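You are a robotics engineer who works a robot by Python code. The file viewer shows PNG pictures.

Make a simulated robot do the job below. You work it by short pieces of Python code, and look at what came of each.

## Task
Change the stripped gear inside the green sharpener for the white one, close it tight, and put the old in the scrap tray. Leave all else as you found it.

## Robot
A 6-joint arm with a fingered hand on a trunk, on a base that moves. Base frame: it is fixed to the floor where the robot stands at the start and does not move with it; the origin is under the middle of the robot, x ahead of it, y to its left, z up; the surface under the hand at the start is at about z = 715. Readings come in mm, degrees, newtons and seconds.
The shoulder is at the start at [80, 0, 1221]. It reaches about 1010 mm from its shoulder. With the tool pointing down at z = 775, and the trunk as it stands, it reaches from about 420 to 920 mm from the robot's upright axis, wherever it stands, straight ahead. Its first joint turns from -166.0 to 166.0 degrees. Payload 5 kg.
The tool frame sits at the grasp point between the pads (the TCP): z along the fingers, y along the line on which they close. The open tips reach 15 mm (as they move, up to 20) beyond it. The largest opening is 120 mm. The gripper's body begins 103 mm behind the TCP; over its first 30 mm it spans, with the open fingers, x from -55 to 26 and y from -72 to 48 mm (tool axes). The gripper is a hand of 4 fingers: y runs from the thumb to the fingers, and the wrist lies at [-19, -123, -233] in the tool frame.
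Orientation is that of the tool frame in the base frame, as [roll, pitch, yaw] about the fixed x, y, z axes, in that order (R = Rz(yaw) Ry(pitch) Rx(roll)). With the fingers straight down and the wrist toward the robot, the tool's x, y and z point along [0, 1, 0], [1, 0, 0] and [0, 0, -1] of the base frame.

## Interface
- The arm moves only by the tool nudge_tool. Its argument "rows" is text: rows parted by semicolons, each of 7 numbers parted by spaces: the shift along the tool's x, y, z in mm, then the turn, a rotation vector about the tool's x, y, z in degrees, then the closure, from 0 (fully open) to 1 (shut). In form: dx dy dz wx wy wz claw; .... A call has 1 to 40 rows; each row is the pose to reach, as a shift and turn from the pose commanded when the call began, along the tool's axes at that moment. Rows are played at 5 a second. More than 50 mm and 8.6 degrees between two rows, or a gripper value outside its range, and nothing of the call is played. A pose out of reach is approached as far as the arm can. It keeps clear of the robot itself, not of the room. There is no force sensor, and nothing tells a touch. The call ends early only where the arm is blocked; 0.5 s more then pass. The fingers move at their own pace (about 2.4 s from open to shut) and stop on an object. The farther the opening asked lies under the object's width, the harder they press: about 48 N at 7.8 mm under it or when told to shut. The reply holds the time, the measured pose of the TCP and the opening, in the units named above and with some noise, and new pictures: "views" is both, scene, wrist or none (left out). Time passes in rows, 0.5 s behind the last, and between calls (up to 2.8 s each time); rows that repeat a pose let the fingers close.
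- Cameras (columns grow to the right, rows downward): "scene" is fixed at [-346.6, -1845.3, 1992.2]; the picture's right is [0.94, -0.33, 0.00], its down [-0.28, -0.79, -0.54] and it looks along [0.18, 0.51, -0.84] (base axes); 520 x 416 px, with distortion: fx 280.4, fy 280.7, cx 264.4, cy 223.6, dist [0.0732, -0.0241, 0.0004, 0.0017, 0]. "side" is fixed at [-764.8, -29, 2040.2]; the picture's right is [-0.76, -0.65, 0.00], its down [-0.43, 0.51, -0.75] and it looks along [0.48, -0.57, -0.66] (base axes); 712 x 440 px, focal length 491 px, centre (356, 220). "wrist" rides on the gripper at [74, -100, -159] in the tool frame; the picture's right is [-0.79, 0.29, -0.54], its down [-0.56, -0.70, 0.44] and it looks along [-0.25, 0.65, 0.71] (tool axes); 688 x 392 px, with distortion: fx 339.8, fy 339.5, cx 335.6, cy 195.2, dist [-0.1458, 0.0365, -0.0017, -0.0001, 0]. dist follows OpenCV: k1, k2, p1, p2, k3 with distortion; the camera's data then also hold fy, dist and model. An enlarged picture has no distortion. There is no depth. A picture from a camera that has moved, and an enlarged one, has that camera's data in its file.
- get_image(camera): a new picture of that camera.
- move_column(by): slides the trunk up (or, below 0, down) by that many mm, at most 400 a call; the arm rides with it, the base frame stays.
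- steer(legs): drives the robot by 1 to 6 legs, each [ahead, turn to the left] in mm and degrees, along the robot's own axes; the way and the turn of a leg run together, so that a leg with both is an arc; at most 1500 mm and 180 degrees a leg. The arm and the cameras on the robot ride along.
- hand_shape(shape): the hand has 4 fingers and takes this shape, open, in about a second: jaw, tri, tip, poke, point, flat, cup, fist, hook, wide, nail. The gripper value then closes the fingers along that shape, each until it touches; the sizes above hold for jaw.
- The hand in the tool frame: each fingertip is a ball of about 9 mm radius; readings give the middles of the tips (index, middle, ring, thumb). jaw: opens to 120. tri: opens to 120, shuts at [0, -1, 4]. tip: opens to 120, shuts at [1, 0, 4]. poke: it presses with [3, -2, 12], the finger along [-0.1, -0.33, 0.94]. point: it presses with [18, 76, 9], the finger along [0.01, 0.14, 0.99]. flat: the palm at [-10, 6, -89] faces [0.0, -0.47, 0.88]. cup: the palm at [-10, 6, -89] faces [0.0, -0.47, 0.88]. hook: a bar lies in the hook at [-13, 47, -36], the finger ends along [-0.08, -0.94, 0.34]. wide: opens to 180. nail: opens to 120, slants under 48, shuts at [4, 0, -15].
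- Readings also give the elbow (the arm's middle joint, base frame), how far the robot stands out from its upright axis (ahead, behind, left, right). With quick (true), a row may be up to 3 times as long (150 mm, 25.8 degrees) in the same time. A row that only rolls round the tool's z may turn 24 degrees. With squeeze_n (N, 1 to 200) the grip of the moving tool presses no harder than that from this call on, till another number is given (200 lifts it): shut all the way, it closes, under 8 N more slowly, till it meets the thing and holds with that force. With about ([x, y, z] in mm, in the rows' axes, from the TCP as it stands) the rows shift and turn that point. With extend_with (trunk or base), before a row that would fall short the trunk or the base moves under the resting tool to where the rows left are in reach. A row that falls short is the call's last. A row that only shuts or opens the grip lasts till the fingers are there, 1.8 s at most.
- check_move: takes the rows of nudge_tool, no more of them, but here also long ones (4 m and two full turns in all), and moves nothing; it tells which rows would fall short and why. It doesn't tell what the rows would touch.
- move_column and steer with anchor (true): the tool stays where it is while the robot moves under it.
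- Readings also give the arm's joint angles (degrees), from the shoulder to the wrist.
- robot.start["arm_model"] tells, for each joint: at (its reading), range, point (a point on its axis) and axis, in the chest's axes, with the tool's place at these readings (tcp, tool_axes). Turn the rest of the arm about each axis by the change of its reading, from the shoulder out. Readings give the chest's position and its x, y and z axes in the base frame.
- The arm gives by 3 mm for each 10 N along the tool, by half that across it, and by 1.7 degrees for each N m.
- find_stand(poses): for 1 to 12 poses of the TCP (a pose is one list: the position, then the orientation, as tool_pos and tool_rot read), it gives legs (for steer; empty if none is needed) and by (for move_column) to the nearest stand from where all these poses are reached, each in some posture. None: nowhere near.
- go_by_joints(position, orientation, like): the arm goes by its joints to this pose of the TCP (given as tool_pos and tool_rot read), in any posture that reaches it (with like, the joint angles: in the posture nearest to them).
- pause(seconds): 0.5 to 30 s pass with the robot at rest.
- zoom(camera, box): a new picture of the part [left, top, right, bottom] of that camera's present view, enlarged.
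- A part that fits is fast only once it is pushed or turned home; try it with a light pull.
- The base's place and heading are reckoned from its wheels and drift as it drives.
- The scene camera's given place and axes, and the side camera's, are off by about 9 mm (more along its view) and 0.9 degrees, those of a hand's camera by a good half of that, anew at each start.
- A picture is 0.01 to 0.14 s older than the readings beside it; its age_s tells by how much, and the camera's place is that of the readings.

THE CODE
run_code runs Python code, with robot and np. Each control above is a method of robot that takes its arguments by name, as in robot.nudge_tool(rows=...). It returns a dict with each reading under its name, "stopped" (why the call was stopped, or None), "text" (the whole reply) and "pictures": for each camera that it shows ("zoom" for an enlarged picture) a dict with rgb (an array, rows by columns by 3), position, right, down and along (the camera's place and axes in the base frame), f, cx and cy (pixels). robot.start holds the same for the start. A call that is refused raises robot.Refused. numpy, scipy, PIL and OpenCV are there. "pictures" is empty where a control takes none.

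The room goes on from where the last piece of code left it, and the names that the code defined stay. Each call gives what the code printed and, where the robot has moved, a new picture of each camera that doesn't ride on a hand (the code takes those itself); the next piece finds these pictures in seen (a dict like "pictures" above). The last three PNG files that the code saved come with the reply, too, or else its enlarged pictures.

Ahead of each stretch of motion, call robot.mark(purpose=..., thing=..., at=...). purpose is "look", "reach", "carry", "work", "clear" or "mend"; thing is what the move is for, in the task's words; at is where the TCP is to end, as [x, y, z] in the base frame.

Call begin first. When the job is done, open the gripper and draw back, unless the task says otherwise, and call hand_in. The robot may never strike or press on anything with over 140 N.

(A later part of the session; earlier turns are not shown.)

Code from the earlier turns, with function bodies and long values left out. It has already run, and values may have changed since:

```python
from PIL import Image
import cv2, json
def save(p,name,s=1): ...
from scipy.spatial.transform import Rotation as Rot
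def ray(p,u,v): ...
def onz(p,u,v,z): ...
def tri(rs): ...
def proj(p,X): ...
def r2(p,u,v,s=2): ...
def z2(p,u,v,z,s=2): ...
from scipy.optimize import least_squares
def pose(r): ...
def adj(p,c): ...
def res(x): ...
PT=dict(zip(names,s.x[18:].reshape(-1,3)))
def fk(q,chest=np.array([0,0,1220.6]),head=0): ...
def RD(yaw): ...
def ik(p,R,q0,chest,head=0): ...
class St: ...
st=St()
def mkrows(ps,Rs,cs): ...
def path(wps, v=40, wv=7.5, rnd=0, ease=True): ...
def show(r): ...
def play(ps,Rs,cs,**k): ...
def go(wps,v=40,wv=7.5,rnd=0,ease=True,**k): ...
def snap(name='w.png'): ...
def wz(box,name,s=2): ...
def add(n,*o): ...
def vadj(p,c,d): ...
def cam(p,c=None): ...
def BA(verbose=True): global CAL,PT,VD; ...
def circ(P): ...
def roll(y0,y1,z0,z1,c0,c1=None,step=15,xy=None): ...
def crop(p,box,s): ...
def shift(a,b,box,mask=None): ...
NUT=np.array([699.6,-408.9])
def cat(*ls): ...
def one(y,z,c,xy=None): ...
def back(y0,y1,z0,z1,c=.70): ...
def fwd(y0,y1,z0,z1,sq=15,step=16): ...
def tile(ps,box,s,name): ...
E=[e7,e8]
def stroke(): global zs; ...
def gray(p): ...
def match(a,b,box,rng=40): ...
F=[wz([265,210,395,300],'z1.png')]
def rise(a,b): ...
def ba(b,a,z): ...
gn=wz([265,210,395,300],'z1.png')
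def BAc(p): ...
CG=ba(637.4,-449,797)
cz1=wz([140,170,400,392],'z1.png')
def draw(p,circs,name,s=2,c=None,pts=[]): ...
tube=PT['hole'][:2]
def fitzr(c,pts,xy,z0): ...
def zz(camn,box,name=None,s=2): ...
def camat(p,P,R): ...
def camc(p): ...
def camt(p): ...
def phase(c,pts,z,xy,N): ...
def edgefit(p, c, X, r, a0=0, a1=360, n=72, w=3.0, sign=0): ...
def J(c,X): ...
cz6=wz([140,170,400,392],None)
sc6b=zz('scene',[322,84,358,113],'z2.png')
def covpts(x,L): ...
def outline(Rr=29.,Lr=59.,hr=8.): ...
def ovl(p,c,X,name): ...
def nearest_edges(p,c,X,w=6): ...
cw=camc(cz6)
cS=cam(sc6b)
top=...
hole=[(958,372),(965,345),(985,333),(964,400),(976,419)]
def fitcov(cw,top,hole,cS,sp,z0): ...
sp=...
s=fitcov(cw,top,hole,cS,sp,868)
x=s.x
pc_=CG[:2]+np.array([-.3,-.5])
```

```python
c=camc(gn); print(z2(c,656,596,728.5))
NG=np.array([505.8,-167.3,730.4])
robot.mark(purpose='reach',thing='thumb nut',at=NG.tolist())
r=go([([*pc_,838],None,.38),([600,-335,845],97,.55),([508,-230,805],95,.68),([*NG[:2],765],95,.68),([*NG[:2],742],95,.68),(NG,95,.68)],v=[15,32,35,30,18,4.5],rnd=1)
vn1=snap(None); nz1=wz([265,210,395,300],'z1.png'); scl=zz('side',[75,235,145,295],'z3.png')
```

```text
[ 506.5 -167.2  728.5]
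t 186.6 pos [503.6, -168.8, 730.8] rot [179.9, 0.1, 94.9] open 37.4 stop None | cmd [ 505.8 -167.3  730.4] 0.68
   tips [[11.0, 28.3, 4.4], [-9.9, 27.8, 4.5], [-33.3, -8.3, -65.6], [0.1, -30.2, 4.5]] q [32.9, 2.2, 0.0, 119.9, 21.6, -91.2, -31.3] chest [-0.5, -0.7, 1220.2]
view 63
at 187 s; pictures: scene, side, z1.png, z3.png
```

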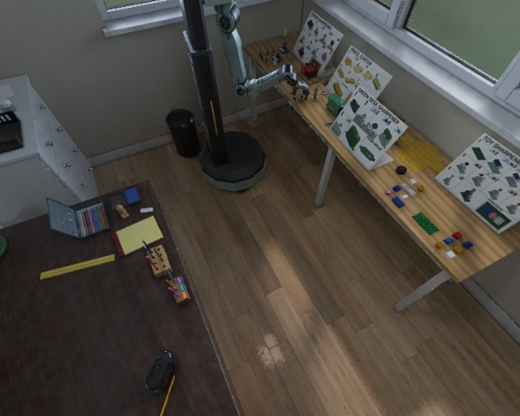

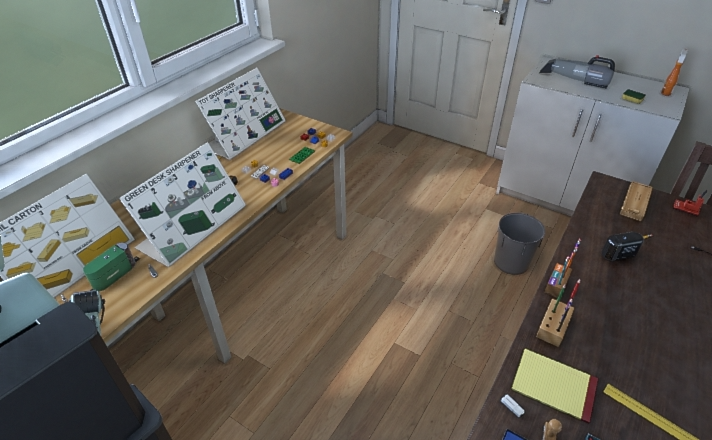

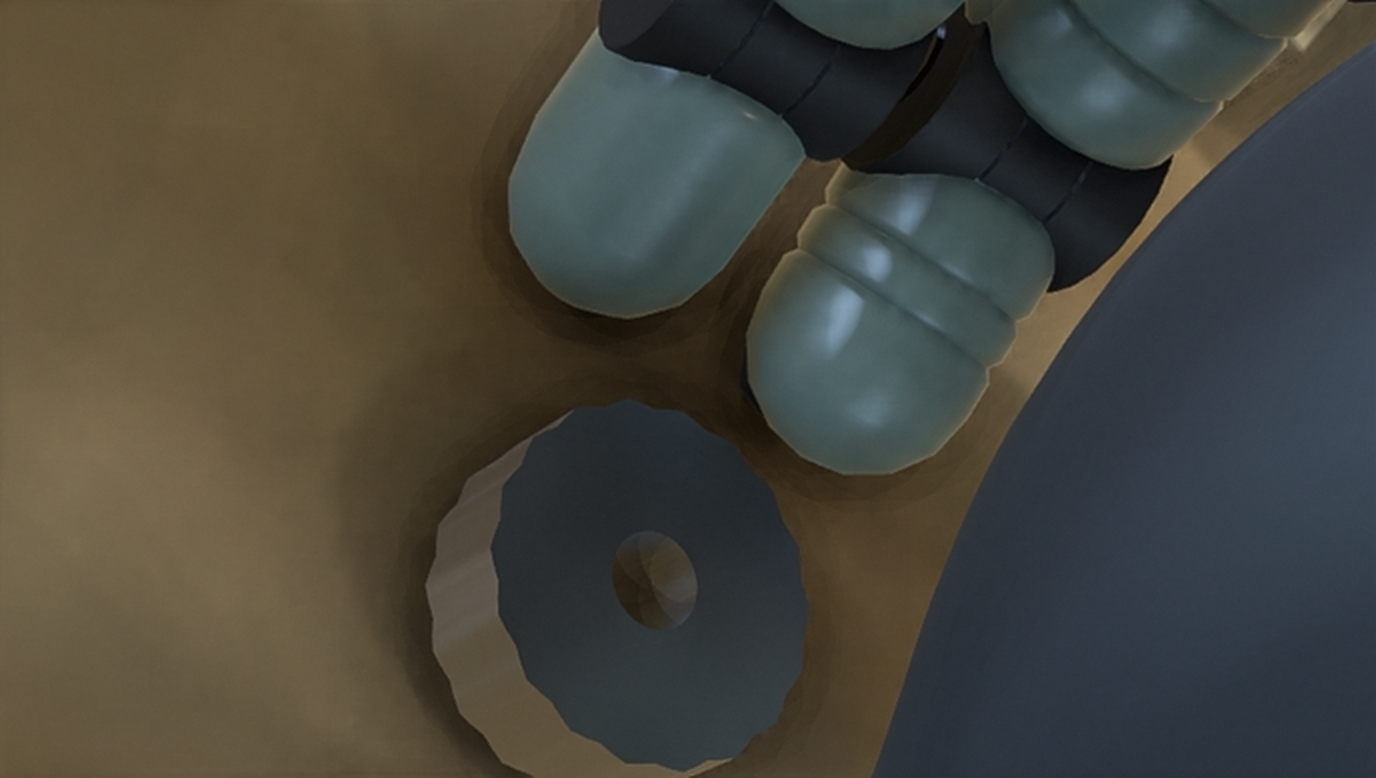

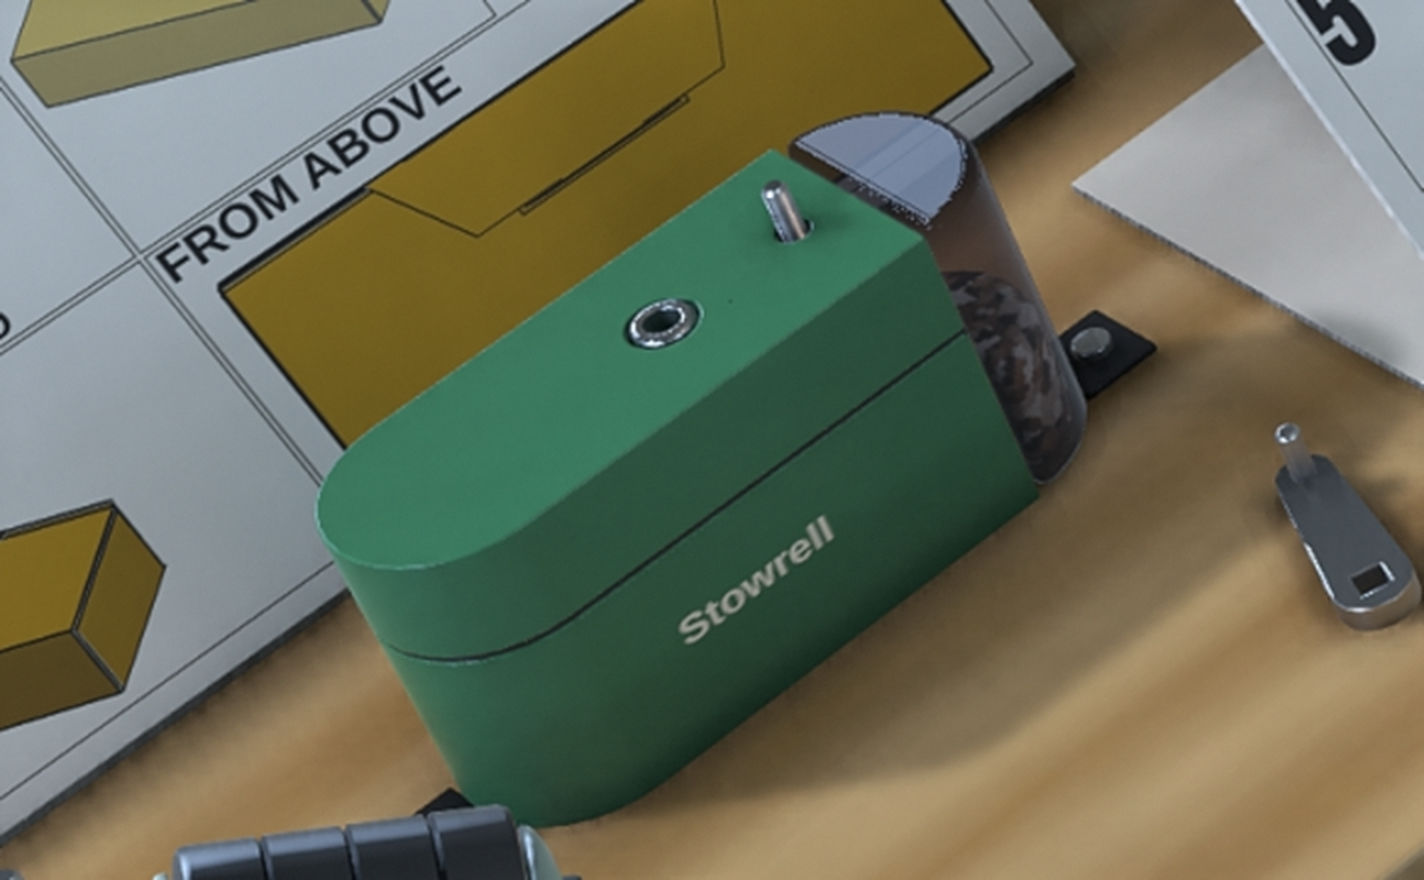

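```python
r=play([st.p],[st.R],[1.],squeeze_n=12); nz2=wz([265,210,395,300],None)
robot.mark(purpose='carry',thing='thumb nut, onto the stud',at=[*NUT,828])
r=go([([*NG[:2],765],None,None),([515,-240,815],100,None),([610,-350,855],110,None),([696,-407,852],120,None),([*NUT,844],120,None)],v=[16,35,35,28,3.5],rnd=1)
vn2=snap(None); nz3=wz([265,210,395,300],'z1.png'); sn3=zz('scene',[322,84,358,113],'z2.png')
```

```text
t 187.3 pos [504.2, -167.4, 731.7] rot [-180.0, 0.1, 94.9] open 23.2 stop None | cmd [ 505.8 -167.3  730.4] 1.0
   tips [[11.1, 18.6, 5.1], [-11.0, 19.7, 5.7], [-33.3, -8.3, -65.6], [0.0, -24.7, 4.5]] q [32.9, 2.3, 0.0, 119.9, 21.5, -91.4, -31.3] chest [-0.8, -0.7, 1220.2]
t 191.0 pos [698.5, -410.6, 843.6] rot [-179.9, 0.0, 120.2] open 13.5 stop None | cmd [ 699.6 -408.9  844. ] 1.0
   tips [[12.7, 13.8, 5.3], [-11.5, 14.6, 5.0], [-33.6, -5.2, -77.5], [1.5, -19.7, 3.7]] q [43.0, 60.4, 0.0, 40.1, 35.1, -88.5, -70.2] chest [-0.2, -1.0, 1220.2]
view 64
at 191 s; pictures: scene, side, z1.png, z2.png
```

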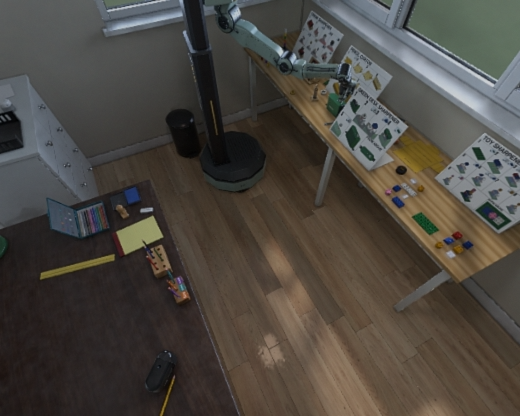

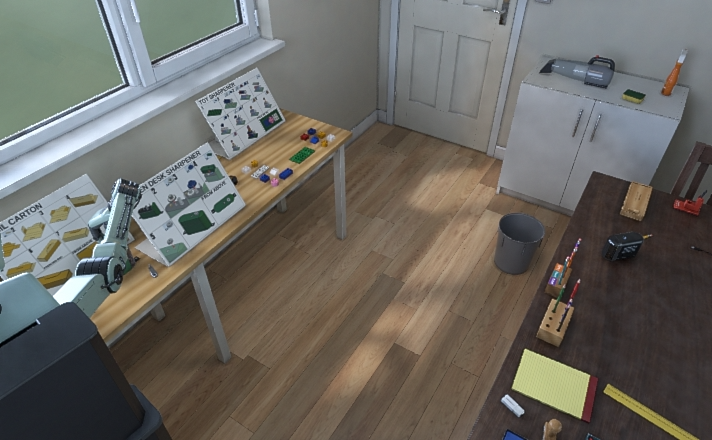

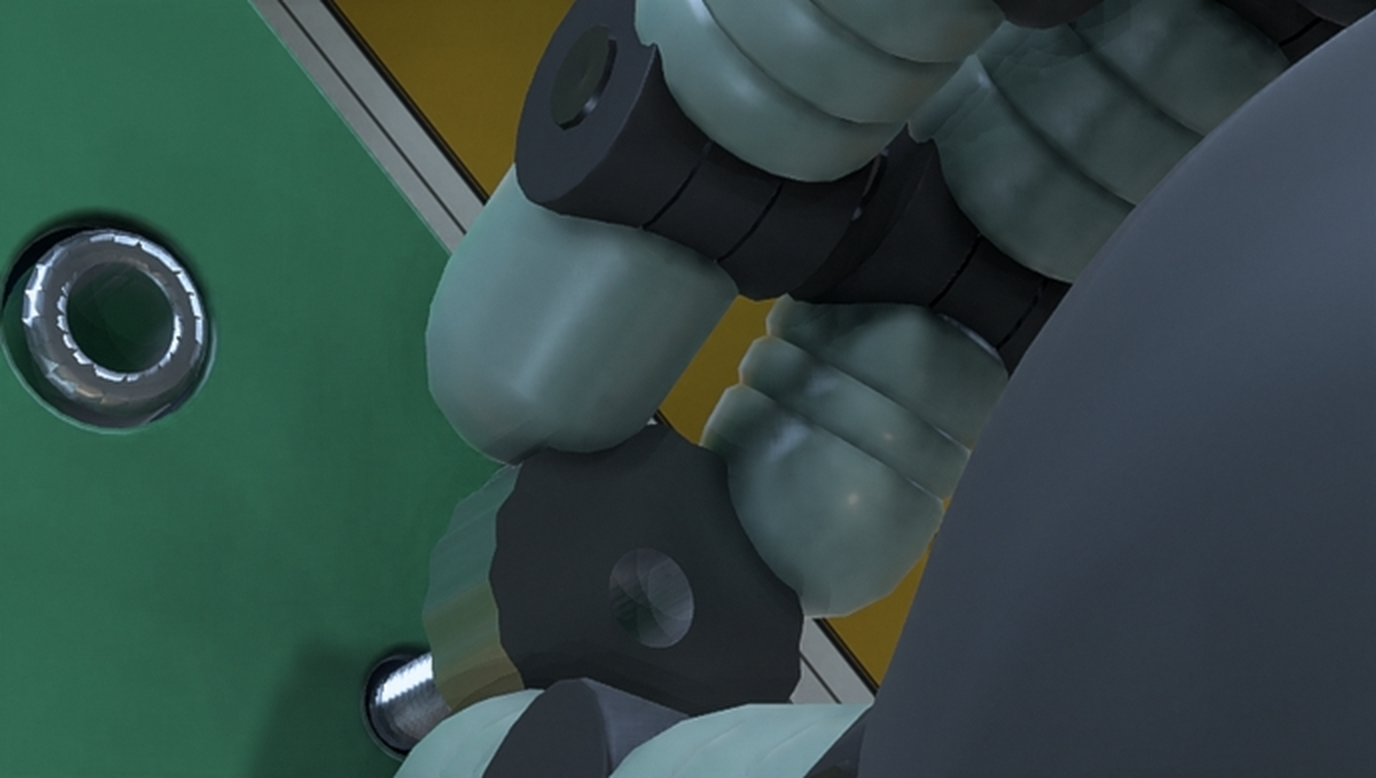

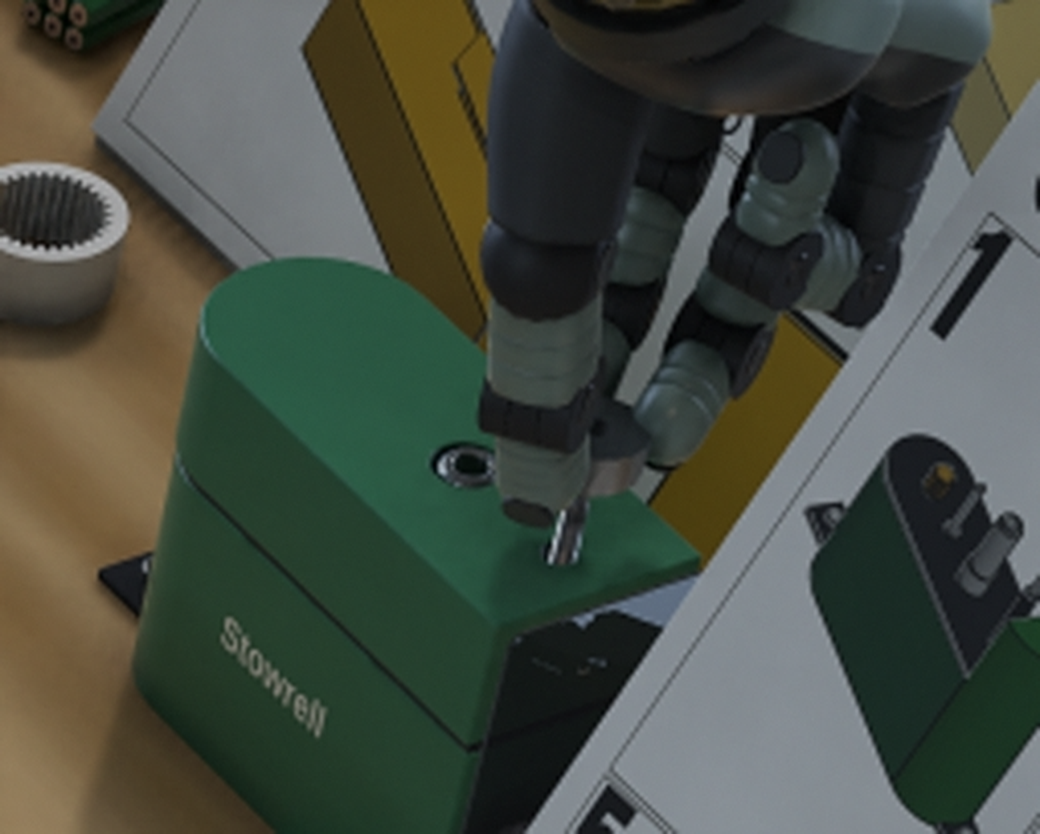

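```python
c=camc(nz3); print('tube',z2(c,120,316,809.6),tube)
ims=[]
for z in [842.5,841,839.5]:
    X=z2(c,652,597,z); print(z,X)
    draw(sn3,[(*X[:2],z,13),(*X[:2],z-12,13),(*X[:2],z,3.4),(*PT['stud'][:2],823.7,2)],'t.png',s=4); ims.append(np.array(Image.open('t.png'))[720:1160,980:1400])
Image.fromarray(np.hstack(ims)).save('z2.png')
X=z2(c,652,597,841); draw(nz3,[(*X[:2],841,13),(*X[:2],829,13),(*PT['stud'][:2],809,3)],'z1.png',c=c)
import os; os.remove('t.png')
```

```text
tube [ 695.2 -371.6  809.6] [ 694.7 -372.2]
842.5 [ 699.5 -409.4  842.5]
841 [ 700.5 -409.5  841. ]
839.5 [ 701.6 -409.7  839.5]
at 191 s; pictures: z2.png, z1.png
```

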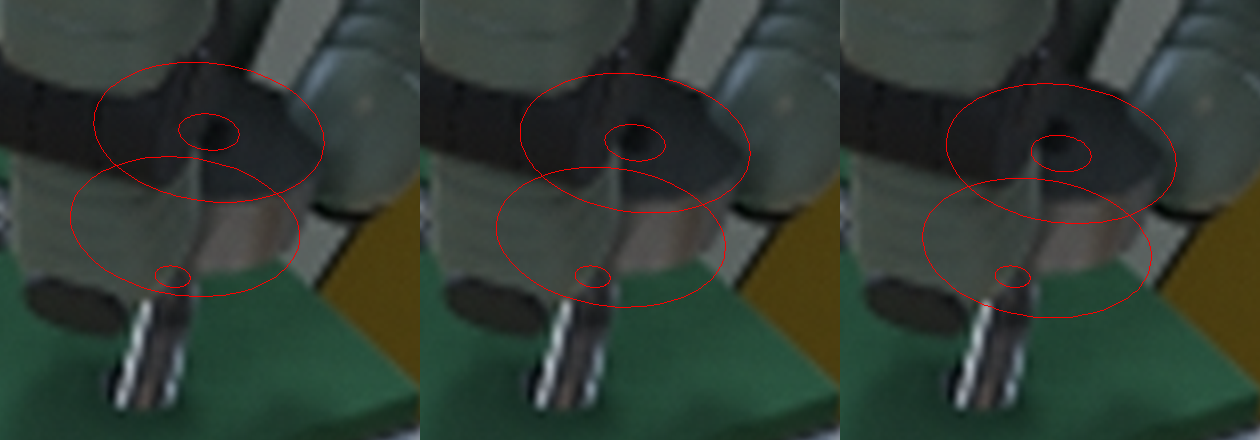

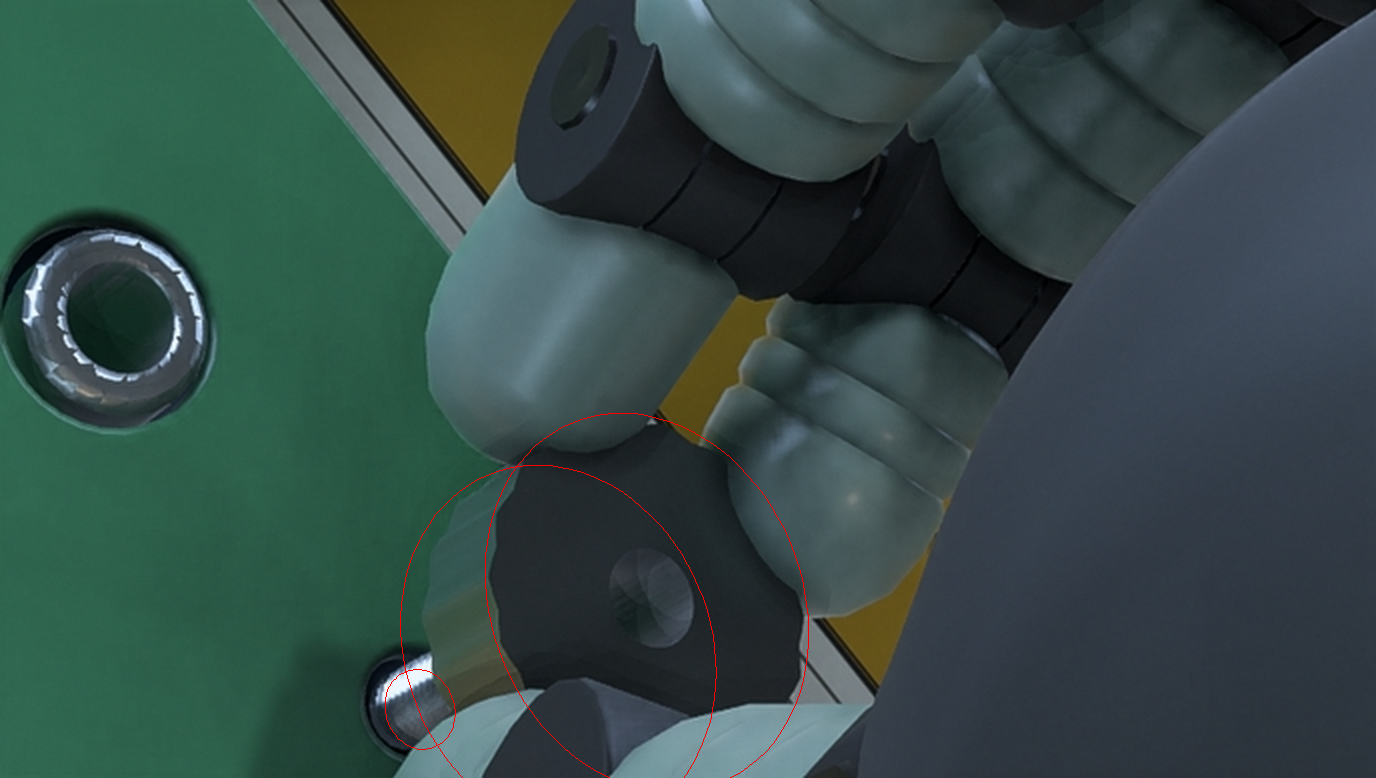

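```python
pn=NUT+np.array([.5,.6])
r=go([([*pn,838],None,None),([*pn,827],None,None)],v=[2.5,2.2]); vn3=snap(None); nz4=wz([265,210,395,300],'z1.png'); E2=[wz([295,250,355,300],None)]
tile([E[-3],E[-2],E2[0]],(200,60,480,392),1.6,'z2.png'); print(rise(F[0],nz4))
```

```text
t 193.1 pos [699.5, -408.0, 827.7] rot [-180.0, 0.1, 119.9] open 12.8 stop None | cmd [ 700.1 -408.3  827. ] 1.0
   tips [[11.3, 13.8, 4.9], [-10.7, 15.0, 4.1], [-33.6, -5.2, -77.5], [1.8, -20.0, 4.0]] q [42.9, 59.7, 0.0, 38.8, 35.1, -86.5, -71.3] chest [-0.4, -0.9, 1220.2]
view 65
(0.12, 0.93, 0.98)
at 193 s; pictures: scene, side, z1.png, z2.png
```

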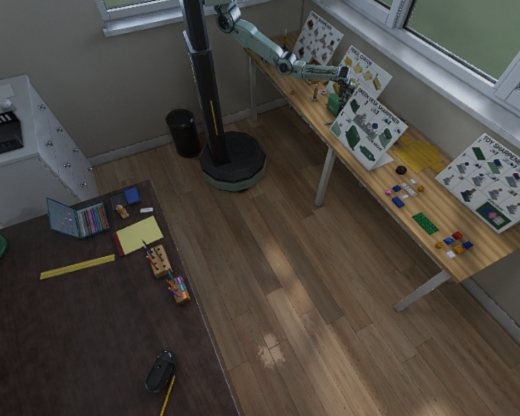

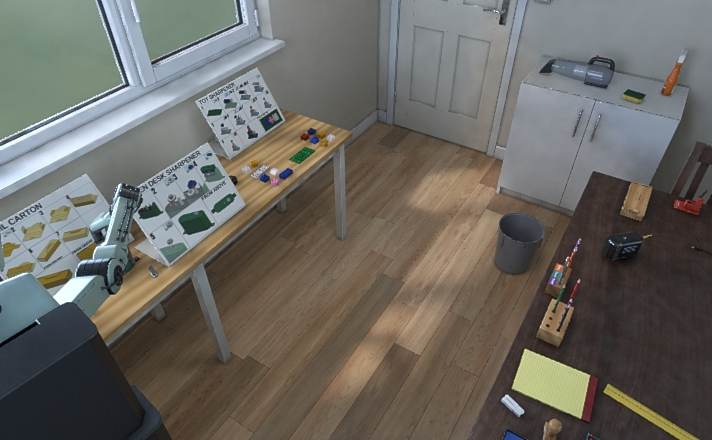

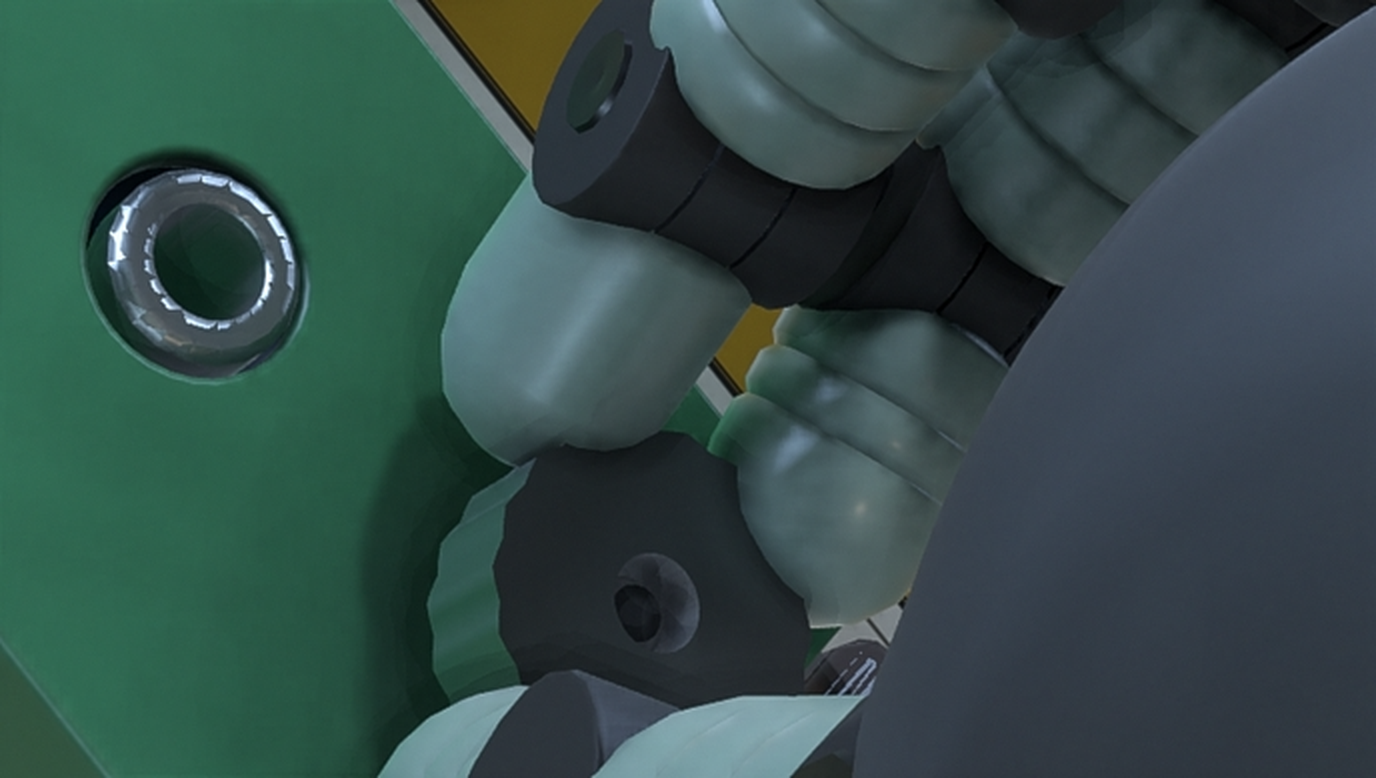

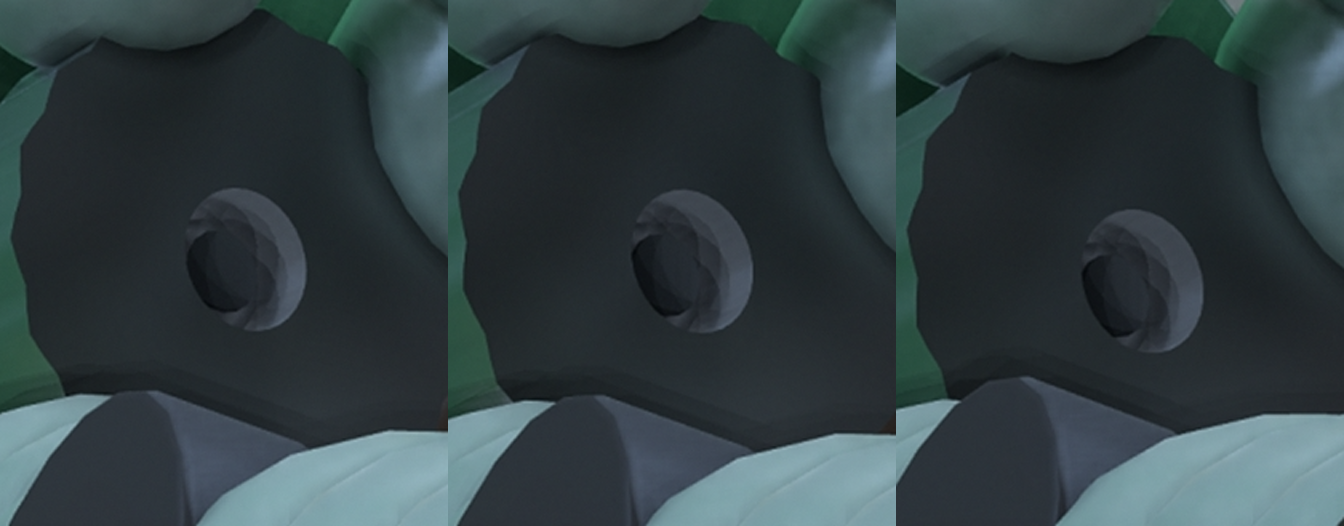

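```python
NUT=np.array([699.8,-408.7])
robot.mark(purpose='work',thing='thumb nut (screw on)',at=[*NUT,824])
G=[];GS=[]
def look():
    snap(None);G.append(wz([295,250,355,300],None));GS.append(zz('side',[85,225,155,268]));tile(G[-3:],(200,60,480,392),1.6,'z2.png')
r=play(*roll(120,-24,827,825.4,1.,step=14)); look()
zt=826.6
def tstroke(sq=15,step=16,lead=1.3):
    global zt
    back(-24,120,st.p[2],zt); snap(None)
    r=fwd(120,-24,zt,zt-lead,sq=sq,step=step); look(); zt-=.4; return r
r=tstroke()
```

```text
t 195.8 pos [700.3, -408.8, 827.3] rot [179.8, -0.4, -24.2] open 12.2 stop None | cmd [ 699.8 -408.7  825.4] 1.0
   tips [[11.3, 13.8, 4.9], [-10.7, 15.0, 4.1], [-33.6, -5.2, -77.5], [-0.1, -20.1, 3.7]] q [23.8, 59.4, 0.0, 39.3, -37.6, -96.8, 85.2] chest [-0.3, -0.9, 1220.2]
view 66
t 199.7 pos [699.1, -408.5, 826.7] rot [-179.8, -0.2, 119.9] open 36.6 stop None | cmd [ 699.8 -408.7  826.6] 0.7
   tips [[10.2, 27.0, 4.8], [-10.8, 26.3, 4.9], [-33.4, -7.8, -65.0], [-0.2, -28.8, 2.7]] q [43.0, 60.3, 0.0, 37.4, 35.2, -86.2, -71.6] chest [-0.2, -1.0, 1220.2]
view 67
t 203.1 pos [699.1, -409.0, 826.6] rot [-179.8, -0.3, -24.1] open 16.8 stop None | cmd [ 699.8 -408.7  825.3] 1.0
   tips [[12.1, 14.6, 5.3], [-12.4, 12.5, 4.3], [-32.6, -5.8, -77.8], [0.2, -19.7, 2.7]] q [23.9, 59.2, 0.0, 39.5, -37.2, -96.8, 85.2] chest [-0.4, -0.6, 1220.2]
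view 68
at 203 s; pictures: scene, side, z2.png
```

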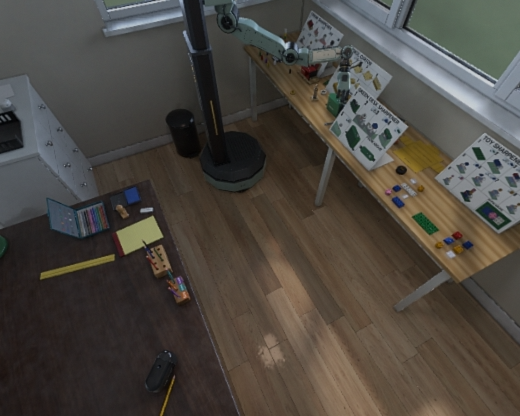

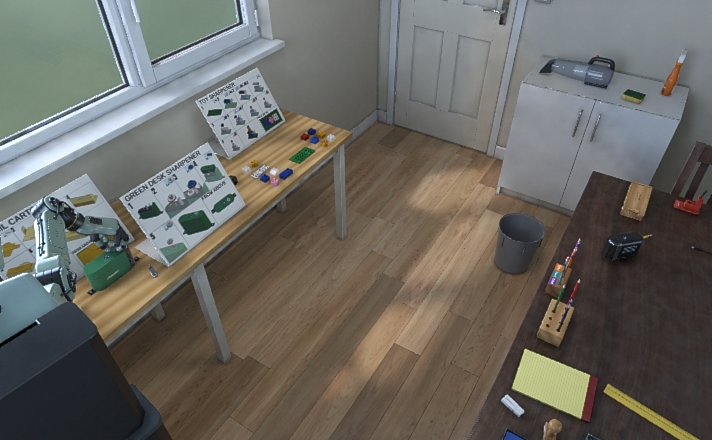

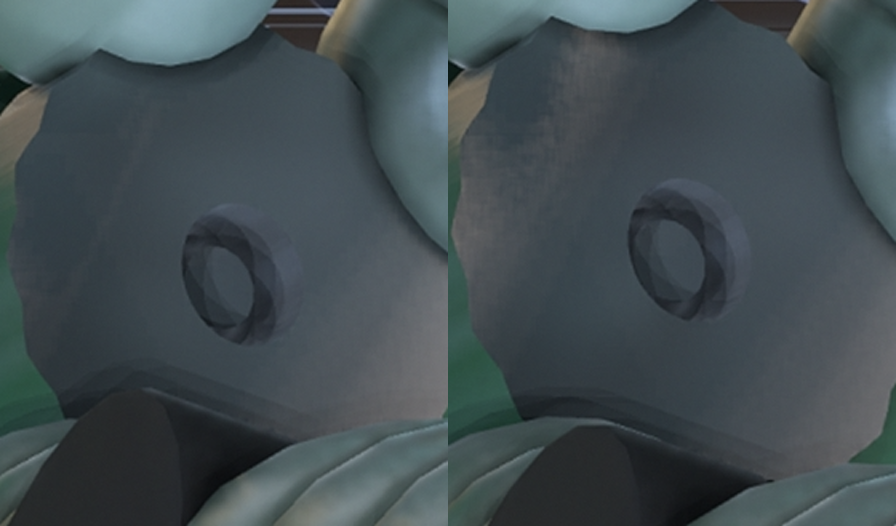

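```python
def drag(r):
    t=np.array(r['fingertips']);d=(t[0]+t[1])/2-t[3];return float(np.degrees(np.arctan2(d[0],d[1])))
for k in range(3):
    r=tstroke(); print('drag',round(drag(r),1))
    if abs(drag(r))>8 or r['stopped']: break
```

```text
t 207.0 pos [699.6, -410.1, 827.3] rot [-179.9, 0.3, 119.9] open 36.2 stop None | cmd [ 699.8 -408.7  826.2] 0.7
   tips [[11.3, 26.9, 5.4], [-11.9, 27.2, 5.3], [-32.8, -8.8, -64.8], [-0.2, -27.8, 2.7]] q [42.9, 60.1, 0.0, 37.7, 35.1, -86.0, -71.7] chest [-0.4, -0.8, 1220.2]
view 69
t 210.8 pos [698.9, -407.6, 826.0] rot [179.8, -0.1, -23.9] open 16.6 stop None | cmd [ 699.8 -408.7  824.9] 1.0
   tips [[11.5, 15.7, 3.7], [-11.3, 14.3, 3.8], [-33.2, -5.7, -77.5], [-0.9, -20.3, 3.2]] q [23.9, 59.4, 0.0, 39.0, -37.5, -96.6, 85.0] chest [-0.5, -0.7, 1220.2]
view 70
drag 1.6
t 214.6 pos [698.3, -408.7, 825.5] rot [179.8, -0.1, 120.0] open 38.5 stop None | cmd [ 699.8 -408.7  825.8] 0.7
   tips [[11.7, 26.9, 5.1], [-11.1, 27.7, 5.3], [-33.0, -8.3, -66.1], [-0.2, -29.8, 3.3]] q [43.0, 60.0, 0.0, 37.6, 35.4, -86.2, -71.8] chest [-0.3, -1.0, 1220.2]
view 71
t 218.1 pos [699.0, -409.5, 824.8] rot [-180.0, 0.2, -24.0] open 15.6 stop None | cmd [ 699.8 -408.7  824.5] 1.0
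   tips [[11.8, 14.9, 5.0], [-10.9, 14.8, 4.1], [-32.5, -5.2, -78.2], [0.3, -18.4, 3.1]] q [23.9, 59.9, 0.0, 38.0, -37.3, -96.5, 85.3] chest [-0.0, -0.7, 1220.2]
view 72
drag 0.3
t 221.9 pos [699.0, -409.5, 825.2] rot [179.8, 0.1, 120.2] open 37.5 stop None | cmd [ 699.8 -408.7  825.4] 0.7
   tips [[11.1, 26.5, 4.5], [-12.7, 27.7, 5.1], [-33.3, -7.4, -65.5], [-0.7, -27.3, 2.9]] q [43.0, 60.0, 0.0, 37.7, 35.4, -86.0, -71.9] chest [-0.3, -1.1, 1220.2]
view 73
t 225.7 pos [698.7, -409.5, 825.1] rot [179.9, -0.2, -24.1] open 15.4 stop None | cmd [ 699.8 -408.7  824.1] 1.0
   tips [[11.5, 15.3, 5.3], [-11.8, 13.7, 4.0], [-34.6, -4.6, -77.7], [-0.8, -20.3, 2.7]] q [23.9, 59.3, 0.0, 39.1, -37.4, -96.6, 85.3] chest [-0.4, -0.6, 1220.1]
view 74
drag 1.1
at 226 s; pictures: scene, side, z2.png
```

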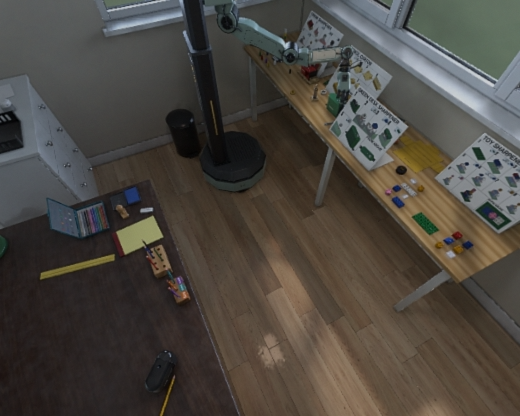

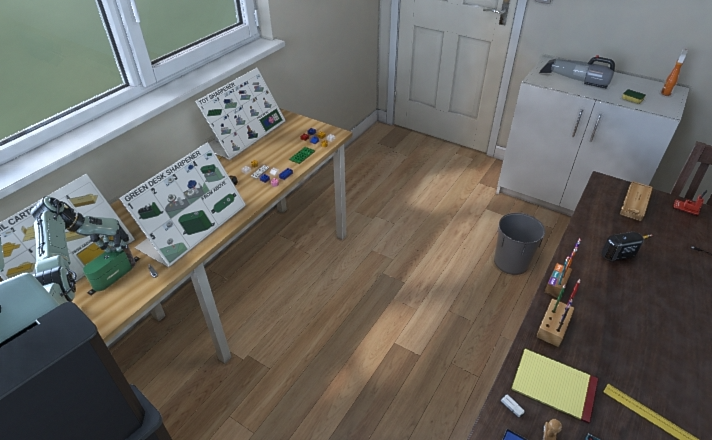

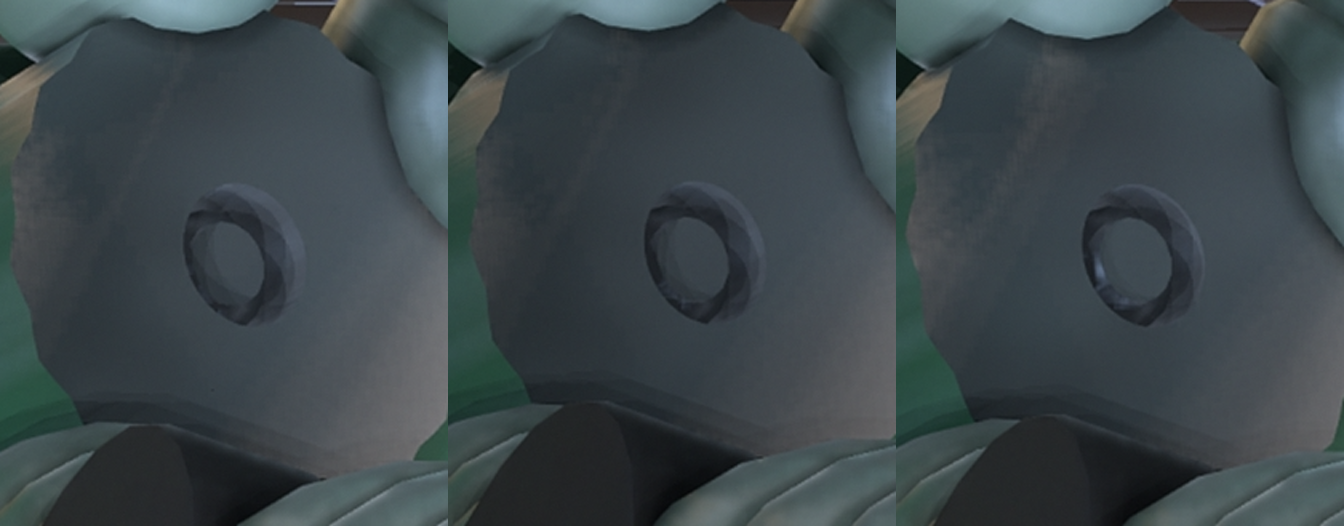

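```python
for k in range(4):
    zt=max(zt,824.2)
    r=tstroke(lead=.5); print('drag',round(drag(r),1))
    if abs(drag(r))>8 or r['stopped']: break
```

```text
t 229.5 pos [699.1, -409.4, 824.6] rot [179.9, 0.1, 119.9] open 37.6 stop None | cmd [ 699.8 -408.7  825. ] 0.7
   tips [[11.2, 26.0, 3.3], [-10.8, 26.4, 3.4], [-33.2, -7.5, -64.8], [-1.4, -26.5, 2.7]] q [43.0, 59.8, 0.0, 38.1, 35.3, -86.0, -71.6] chest [-0.1, -0.9, 1220.2]
view 75
t 233.3 pos [699.2, -409.7, 823.7] rot [179.7, 0.1, -24.4] open 17.2 stop None | cmd [ 699.8 -408.7  824.5] 1.0
   tips [[10.9, 13.1, 3.3], [-12.1, 14.2, 4.1], [-32.5, -5.2, -78.1], [0.0, -21.1, 3.4]] q [23.8, 60.1, 0.0, 37.4, -37.6, -96.3, 85.9] chest [-0.2, -0.4, 1221.0]
view 76
drag -1.0
t 237.1 pos [700.4, -408.2, 825.0] rot [179.9, 0.0, 120.0] open 36.5 stop None | cmd [ 699.8 -408.7  824.6] 0.7
   tips [[10.7, 27.6, 4.0], [-12.1, 26.0, 4.7], [-32.6, -9.4, -66.1], [0.6, -28.0, 4.3]] q [43.0, 60.1, 0.0, 37.3, 35.3, -85.9, -71.9] chest [-0.7, -0.1, 1221.0]
view 77
t 240.8 pos [700.6, -408.4, 824.9] rot [-179.9, -0.2, -24.1] open 15.4 stop None | cmd [ 699.8 -408.7  824.1] 1.0
   tips [[11.8, 15.0, 5.0], [-12.5, 14.4, 4.3], [-32.2, -4.6, -78.0], [0.2, -18.7, 2.8]] q [23.9, 59.6, 0.0, 38.5, -37.1, -96.5, 85.4] chest [-0.7, 0.1, 1221.0]
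view 78
drag -0.9
t 244.7 pos [698.5, -409.1, 823.7] rot [-179.9, 0.2, 120.1] open 36.6 stop None | cmd [ 699.8 -408.7  824.2] 0.7
   tips [[11.0, 25.8, 4.9], [-11.2, 27.2, 4.9], [-32.2, -8.9, -64.6], [-0.2, -27.7, 3.5]] q [43.0, 60.2, 0.0, 37.2, 35.2, -85.9, -72.1] chest [-0.3, -0.6, 1220.7]
view 79
t 247.8 pos [700.0, -407.9, 823.2] rot [-179.9, -0.1, -23.9] open 16.6 stop None | cmd [ 699.8 -408.7  823.7] 1.0
   tips [[10.8, 16.0, 4.4], [-11.1, 15.0, 4.4], [-33.6, -5.0, -77.6], [-1.2, -19.0, 3.9]] q [23.8, 59.6, 0.0, 38.5, -37.2, -96.5, 85.2] chest [-0.2, -0.6, 1220.7]
view 80
drag 1.7
t 251.6 pos [699.5, -408.6, 825.1] rot [179.9, 0.1, 120.0] open 37.1 stop None | cmd [ 699.8 -408.7  824.2] 0.7
   tips [[10.5, 27.7, 5.2], [-11.5, 27.0, 5.0], [-32.2, -9.3, -66.0], [-0.1, -28.5, 3.2]] q [43.0, 60.2, 0.0, 37.1, 35.3, -85.9, -72.1] chest [0.0, -0.6, 1220.6]
view 81
t 255.6 pos [699.0, -408.1, 824.9] rot [-180.0, -0.3, -24.2] open 14.1 stop None | cmd [ 699.8 -408.7  823.7] 1.0
   tips [[11.7, 14.9, 4.8], [-12.3, 13.5, 4.7], [-33.4, -5.3, -78.5], [-2.3, -19.4, 2.3]] q [23.9, 59.5, 0.0, 38.5, -37.2, -96.4, 85.6] chest [-0.7, -0.1, 1220.7]
view 82
drag 3.4
at 256 s; pictures: scene, side, z2.png
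```

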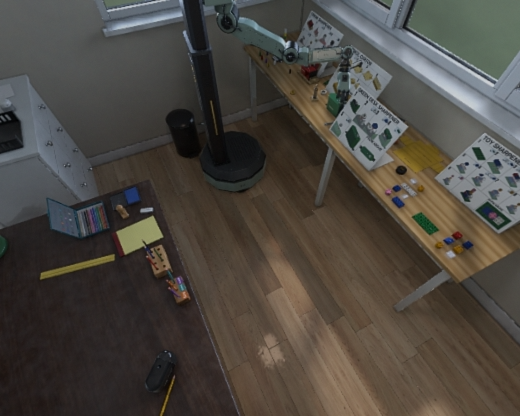

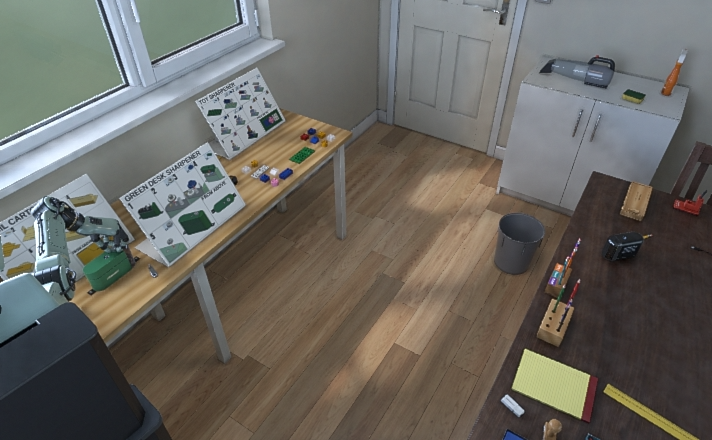

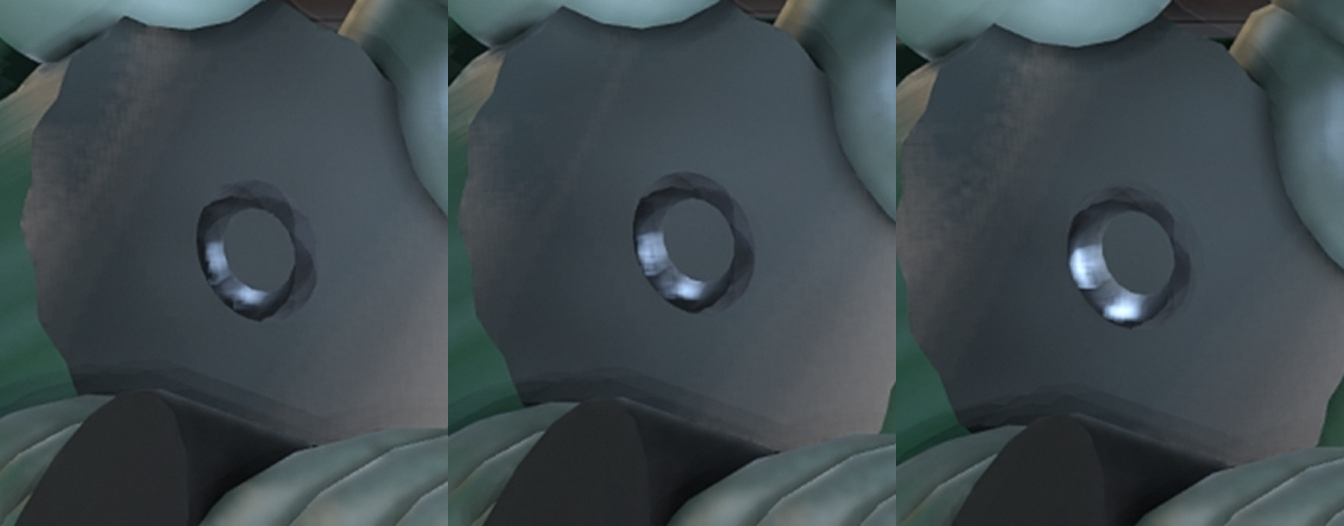

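```python
zt=824.1
r=tstroke(sq=22,lead=.4,step=14); print('drag',round(drag(r),1))
z=wz([265,210,395,300],'z1.png')
```

```text
t 259.4 pos [699.3, -408.2, 824.6] rot [-179.8, 0.1, 120.0] open 35.4 stop None | cmd [ 699.8 -408.7  824.1] 0.7
   tips [[10.7, 26.2, 5.0], [-10.3, 26.3, 5.3], [-32.5, -8.2, -64.9], [-0.4, -28.1, 4.4]] q [42.9, 60.2, 0.0, 37.1, 35.0, -85.8, -71.9] chest [-0.4, -0.5, 1220.7]
view 83
t 262.4 pos [698.8, -407.5, 825.2] rot [-179.7, -0.2, -23.7] open 12.7 stop None | cmd [ 699.8 -408.7  823.7] 1.0
   tips [[11.2, 16.2, 4.7], [-11.7, 13.5, 4.1], [-32.7, -4.4, -78.2], [-2.6, -16.6, 2.5]] q [23.9, 59.3, 0.0, 39.1, -37.0, -96.5, 84.9] chest [-0.3, 0.6, 1221.0]
view 84
drag 4.3
at 262 s; pictures: scene, side, z2.png, z1.png
```

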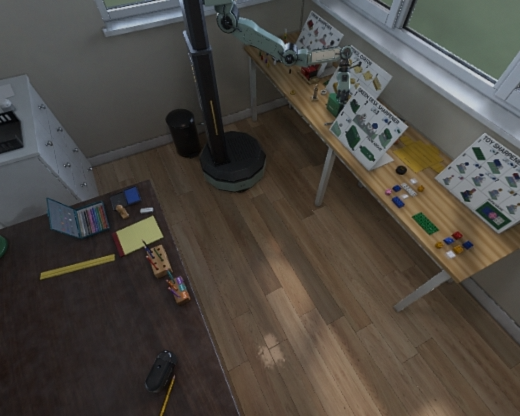

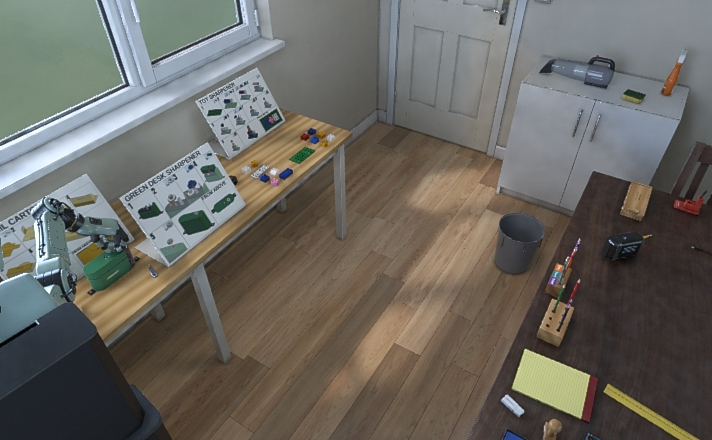

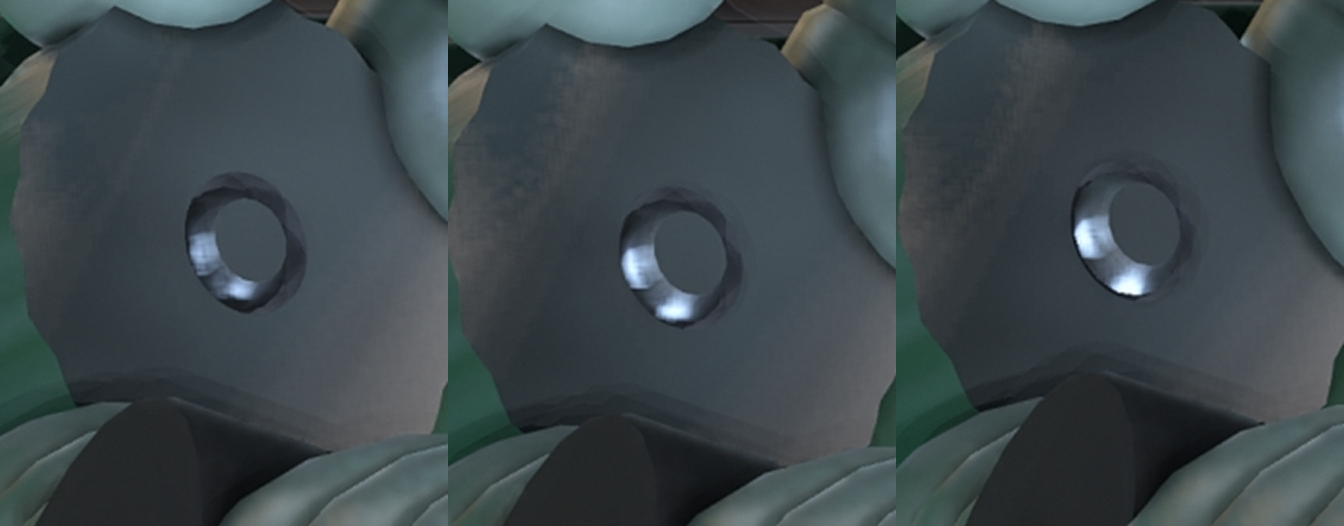

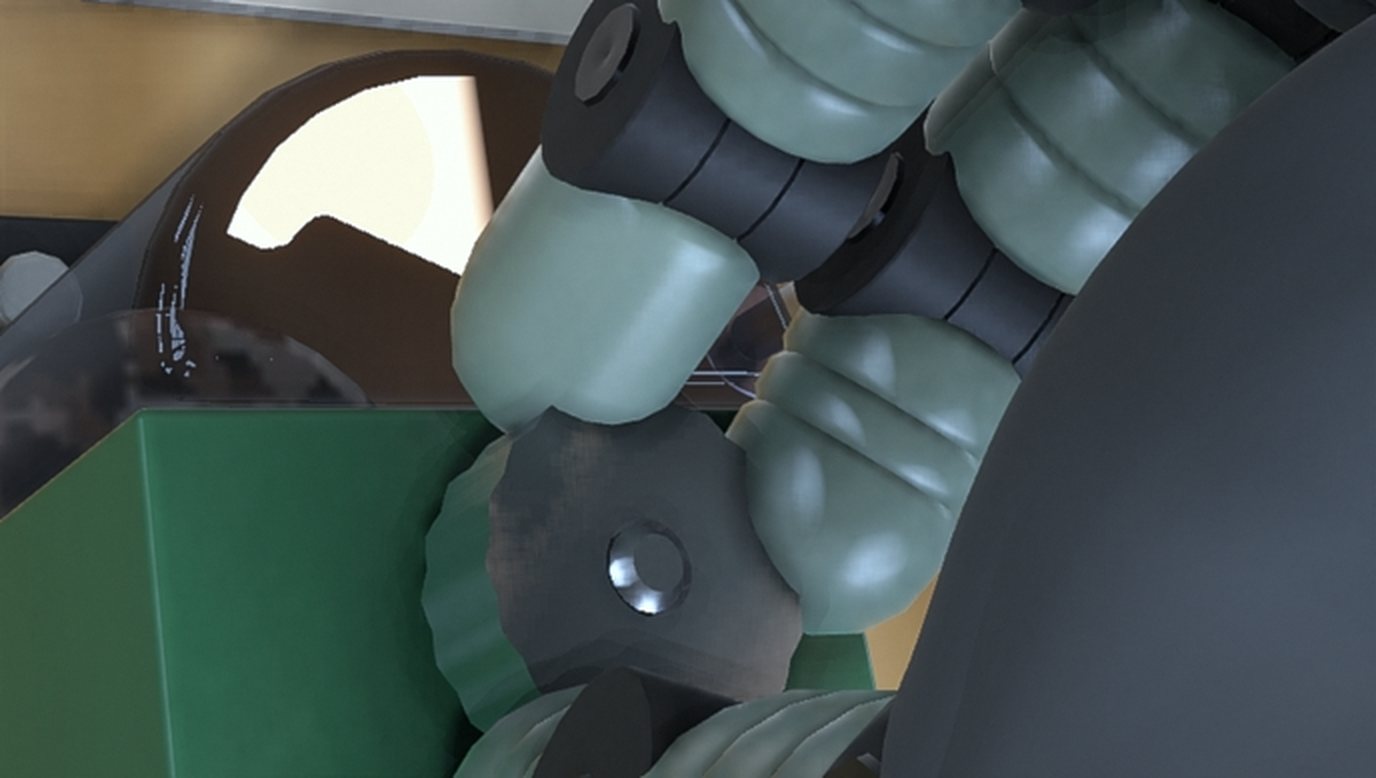

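```python
back(-24,90,st.p[2],823.8); snap(None); t0=wz([265,210,395,300],None)
r=play(*one(90,823.8,1.),squeeze_n=40); snap(None); t1=wz([265,210,395,300],None)
r=play(*roll(90,35,823.8,823.6,1.,step=8)); snap(None); t2=wz([265,210,395,300],None); print('drag',drag(r))
tile([t0,t1,t2],(200,170,430,392),2.2,'z1.png')
```

```text
t 265.7 pos [699.5, -408.8, 823.7] rot [-179.9, 0.1, 90.1] open 36.8 stop None | cmd [ 699.8 -408.7  823.8] 0.7
   tips [[11.0, 26.7, 5.0], [-11.4, 27.0, 4.6], [-33.2, -8.3, -65.6], [-0.1, -27.4, 2.9]] q [40.7, 47.1, 0.0, 63.8, 23.3, -82.0, -38.1] chest [-0.5, -1.2, 1220.7]
view 85
t 266.6 pos [699.5, -409.1, 825.5] rot [180.0, 0.0, 90.0] open 24.4 stop None | cmd [ 699.8 -408.7  823.8] 1.0
   tips [[11.1, 16.5, 5.0], [-10.9, 17.8, 4.4], [-33.2, -8.3, -65.6], [1.0, -27.2, 4.1]] q [40.8, 47.1, 0.0, 63.9, 23.3, -81.9, -37.9] chest [-0.6, -1.2, 1220.7]
view 86
t 268.8 pos [700.1, -412.4, 825.4] rot [179.8, -0.2, 34.9] open 12.1 stop None | cmd [ 699.8 -408.7  823.6] 1.0
   tips [[5.3, 14.4, 4.3], [-10.5, 11.4, 3.2], [-33.1, -4.4, -78.4], [6.4, -19.5, 2.6]] q [31.0, 41.7, 0.0, 74.4, -14.3, -81.7, 21.8] chest [-0.8, -1.1, 1220.0]
view 87
drag -15.524110996754258
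at 269 s; pictures: scene, side, z1.png
```

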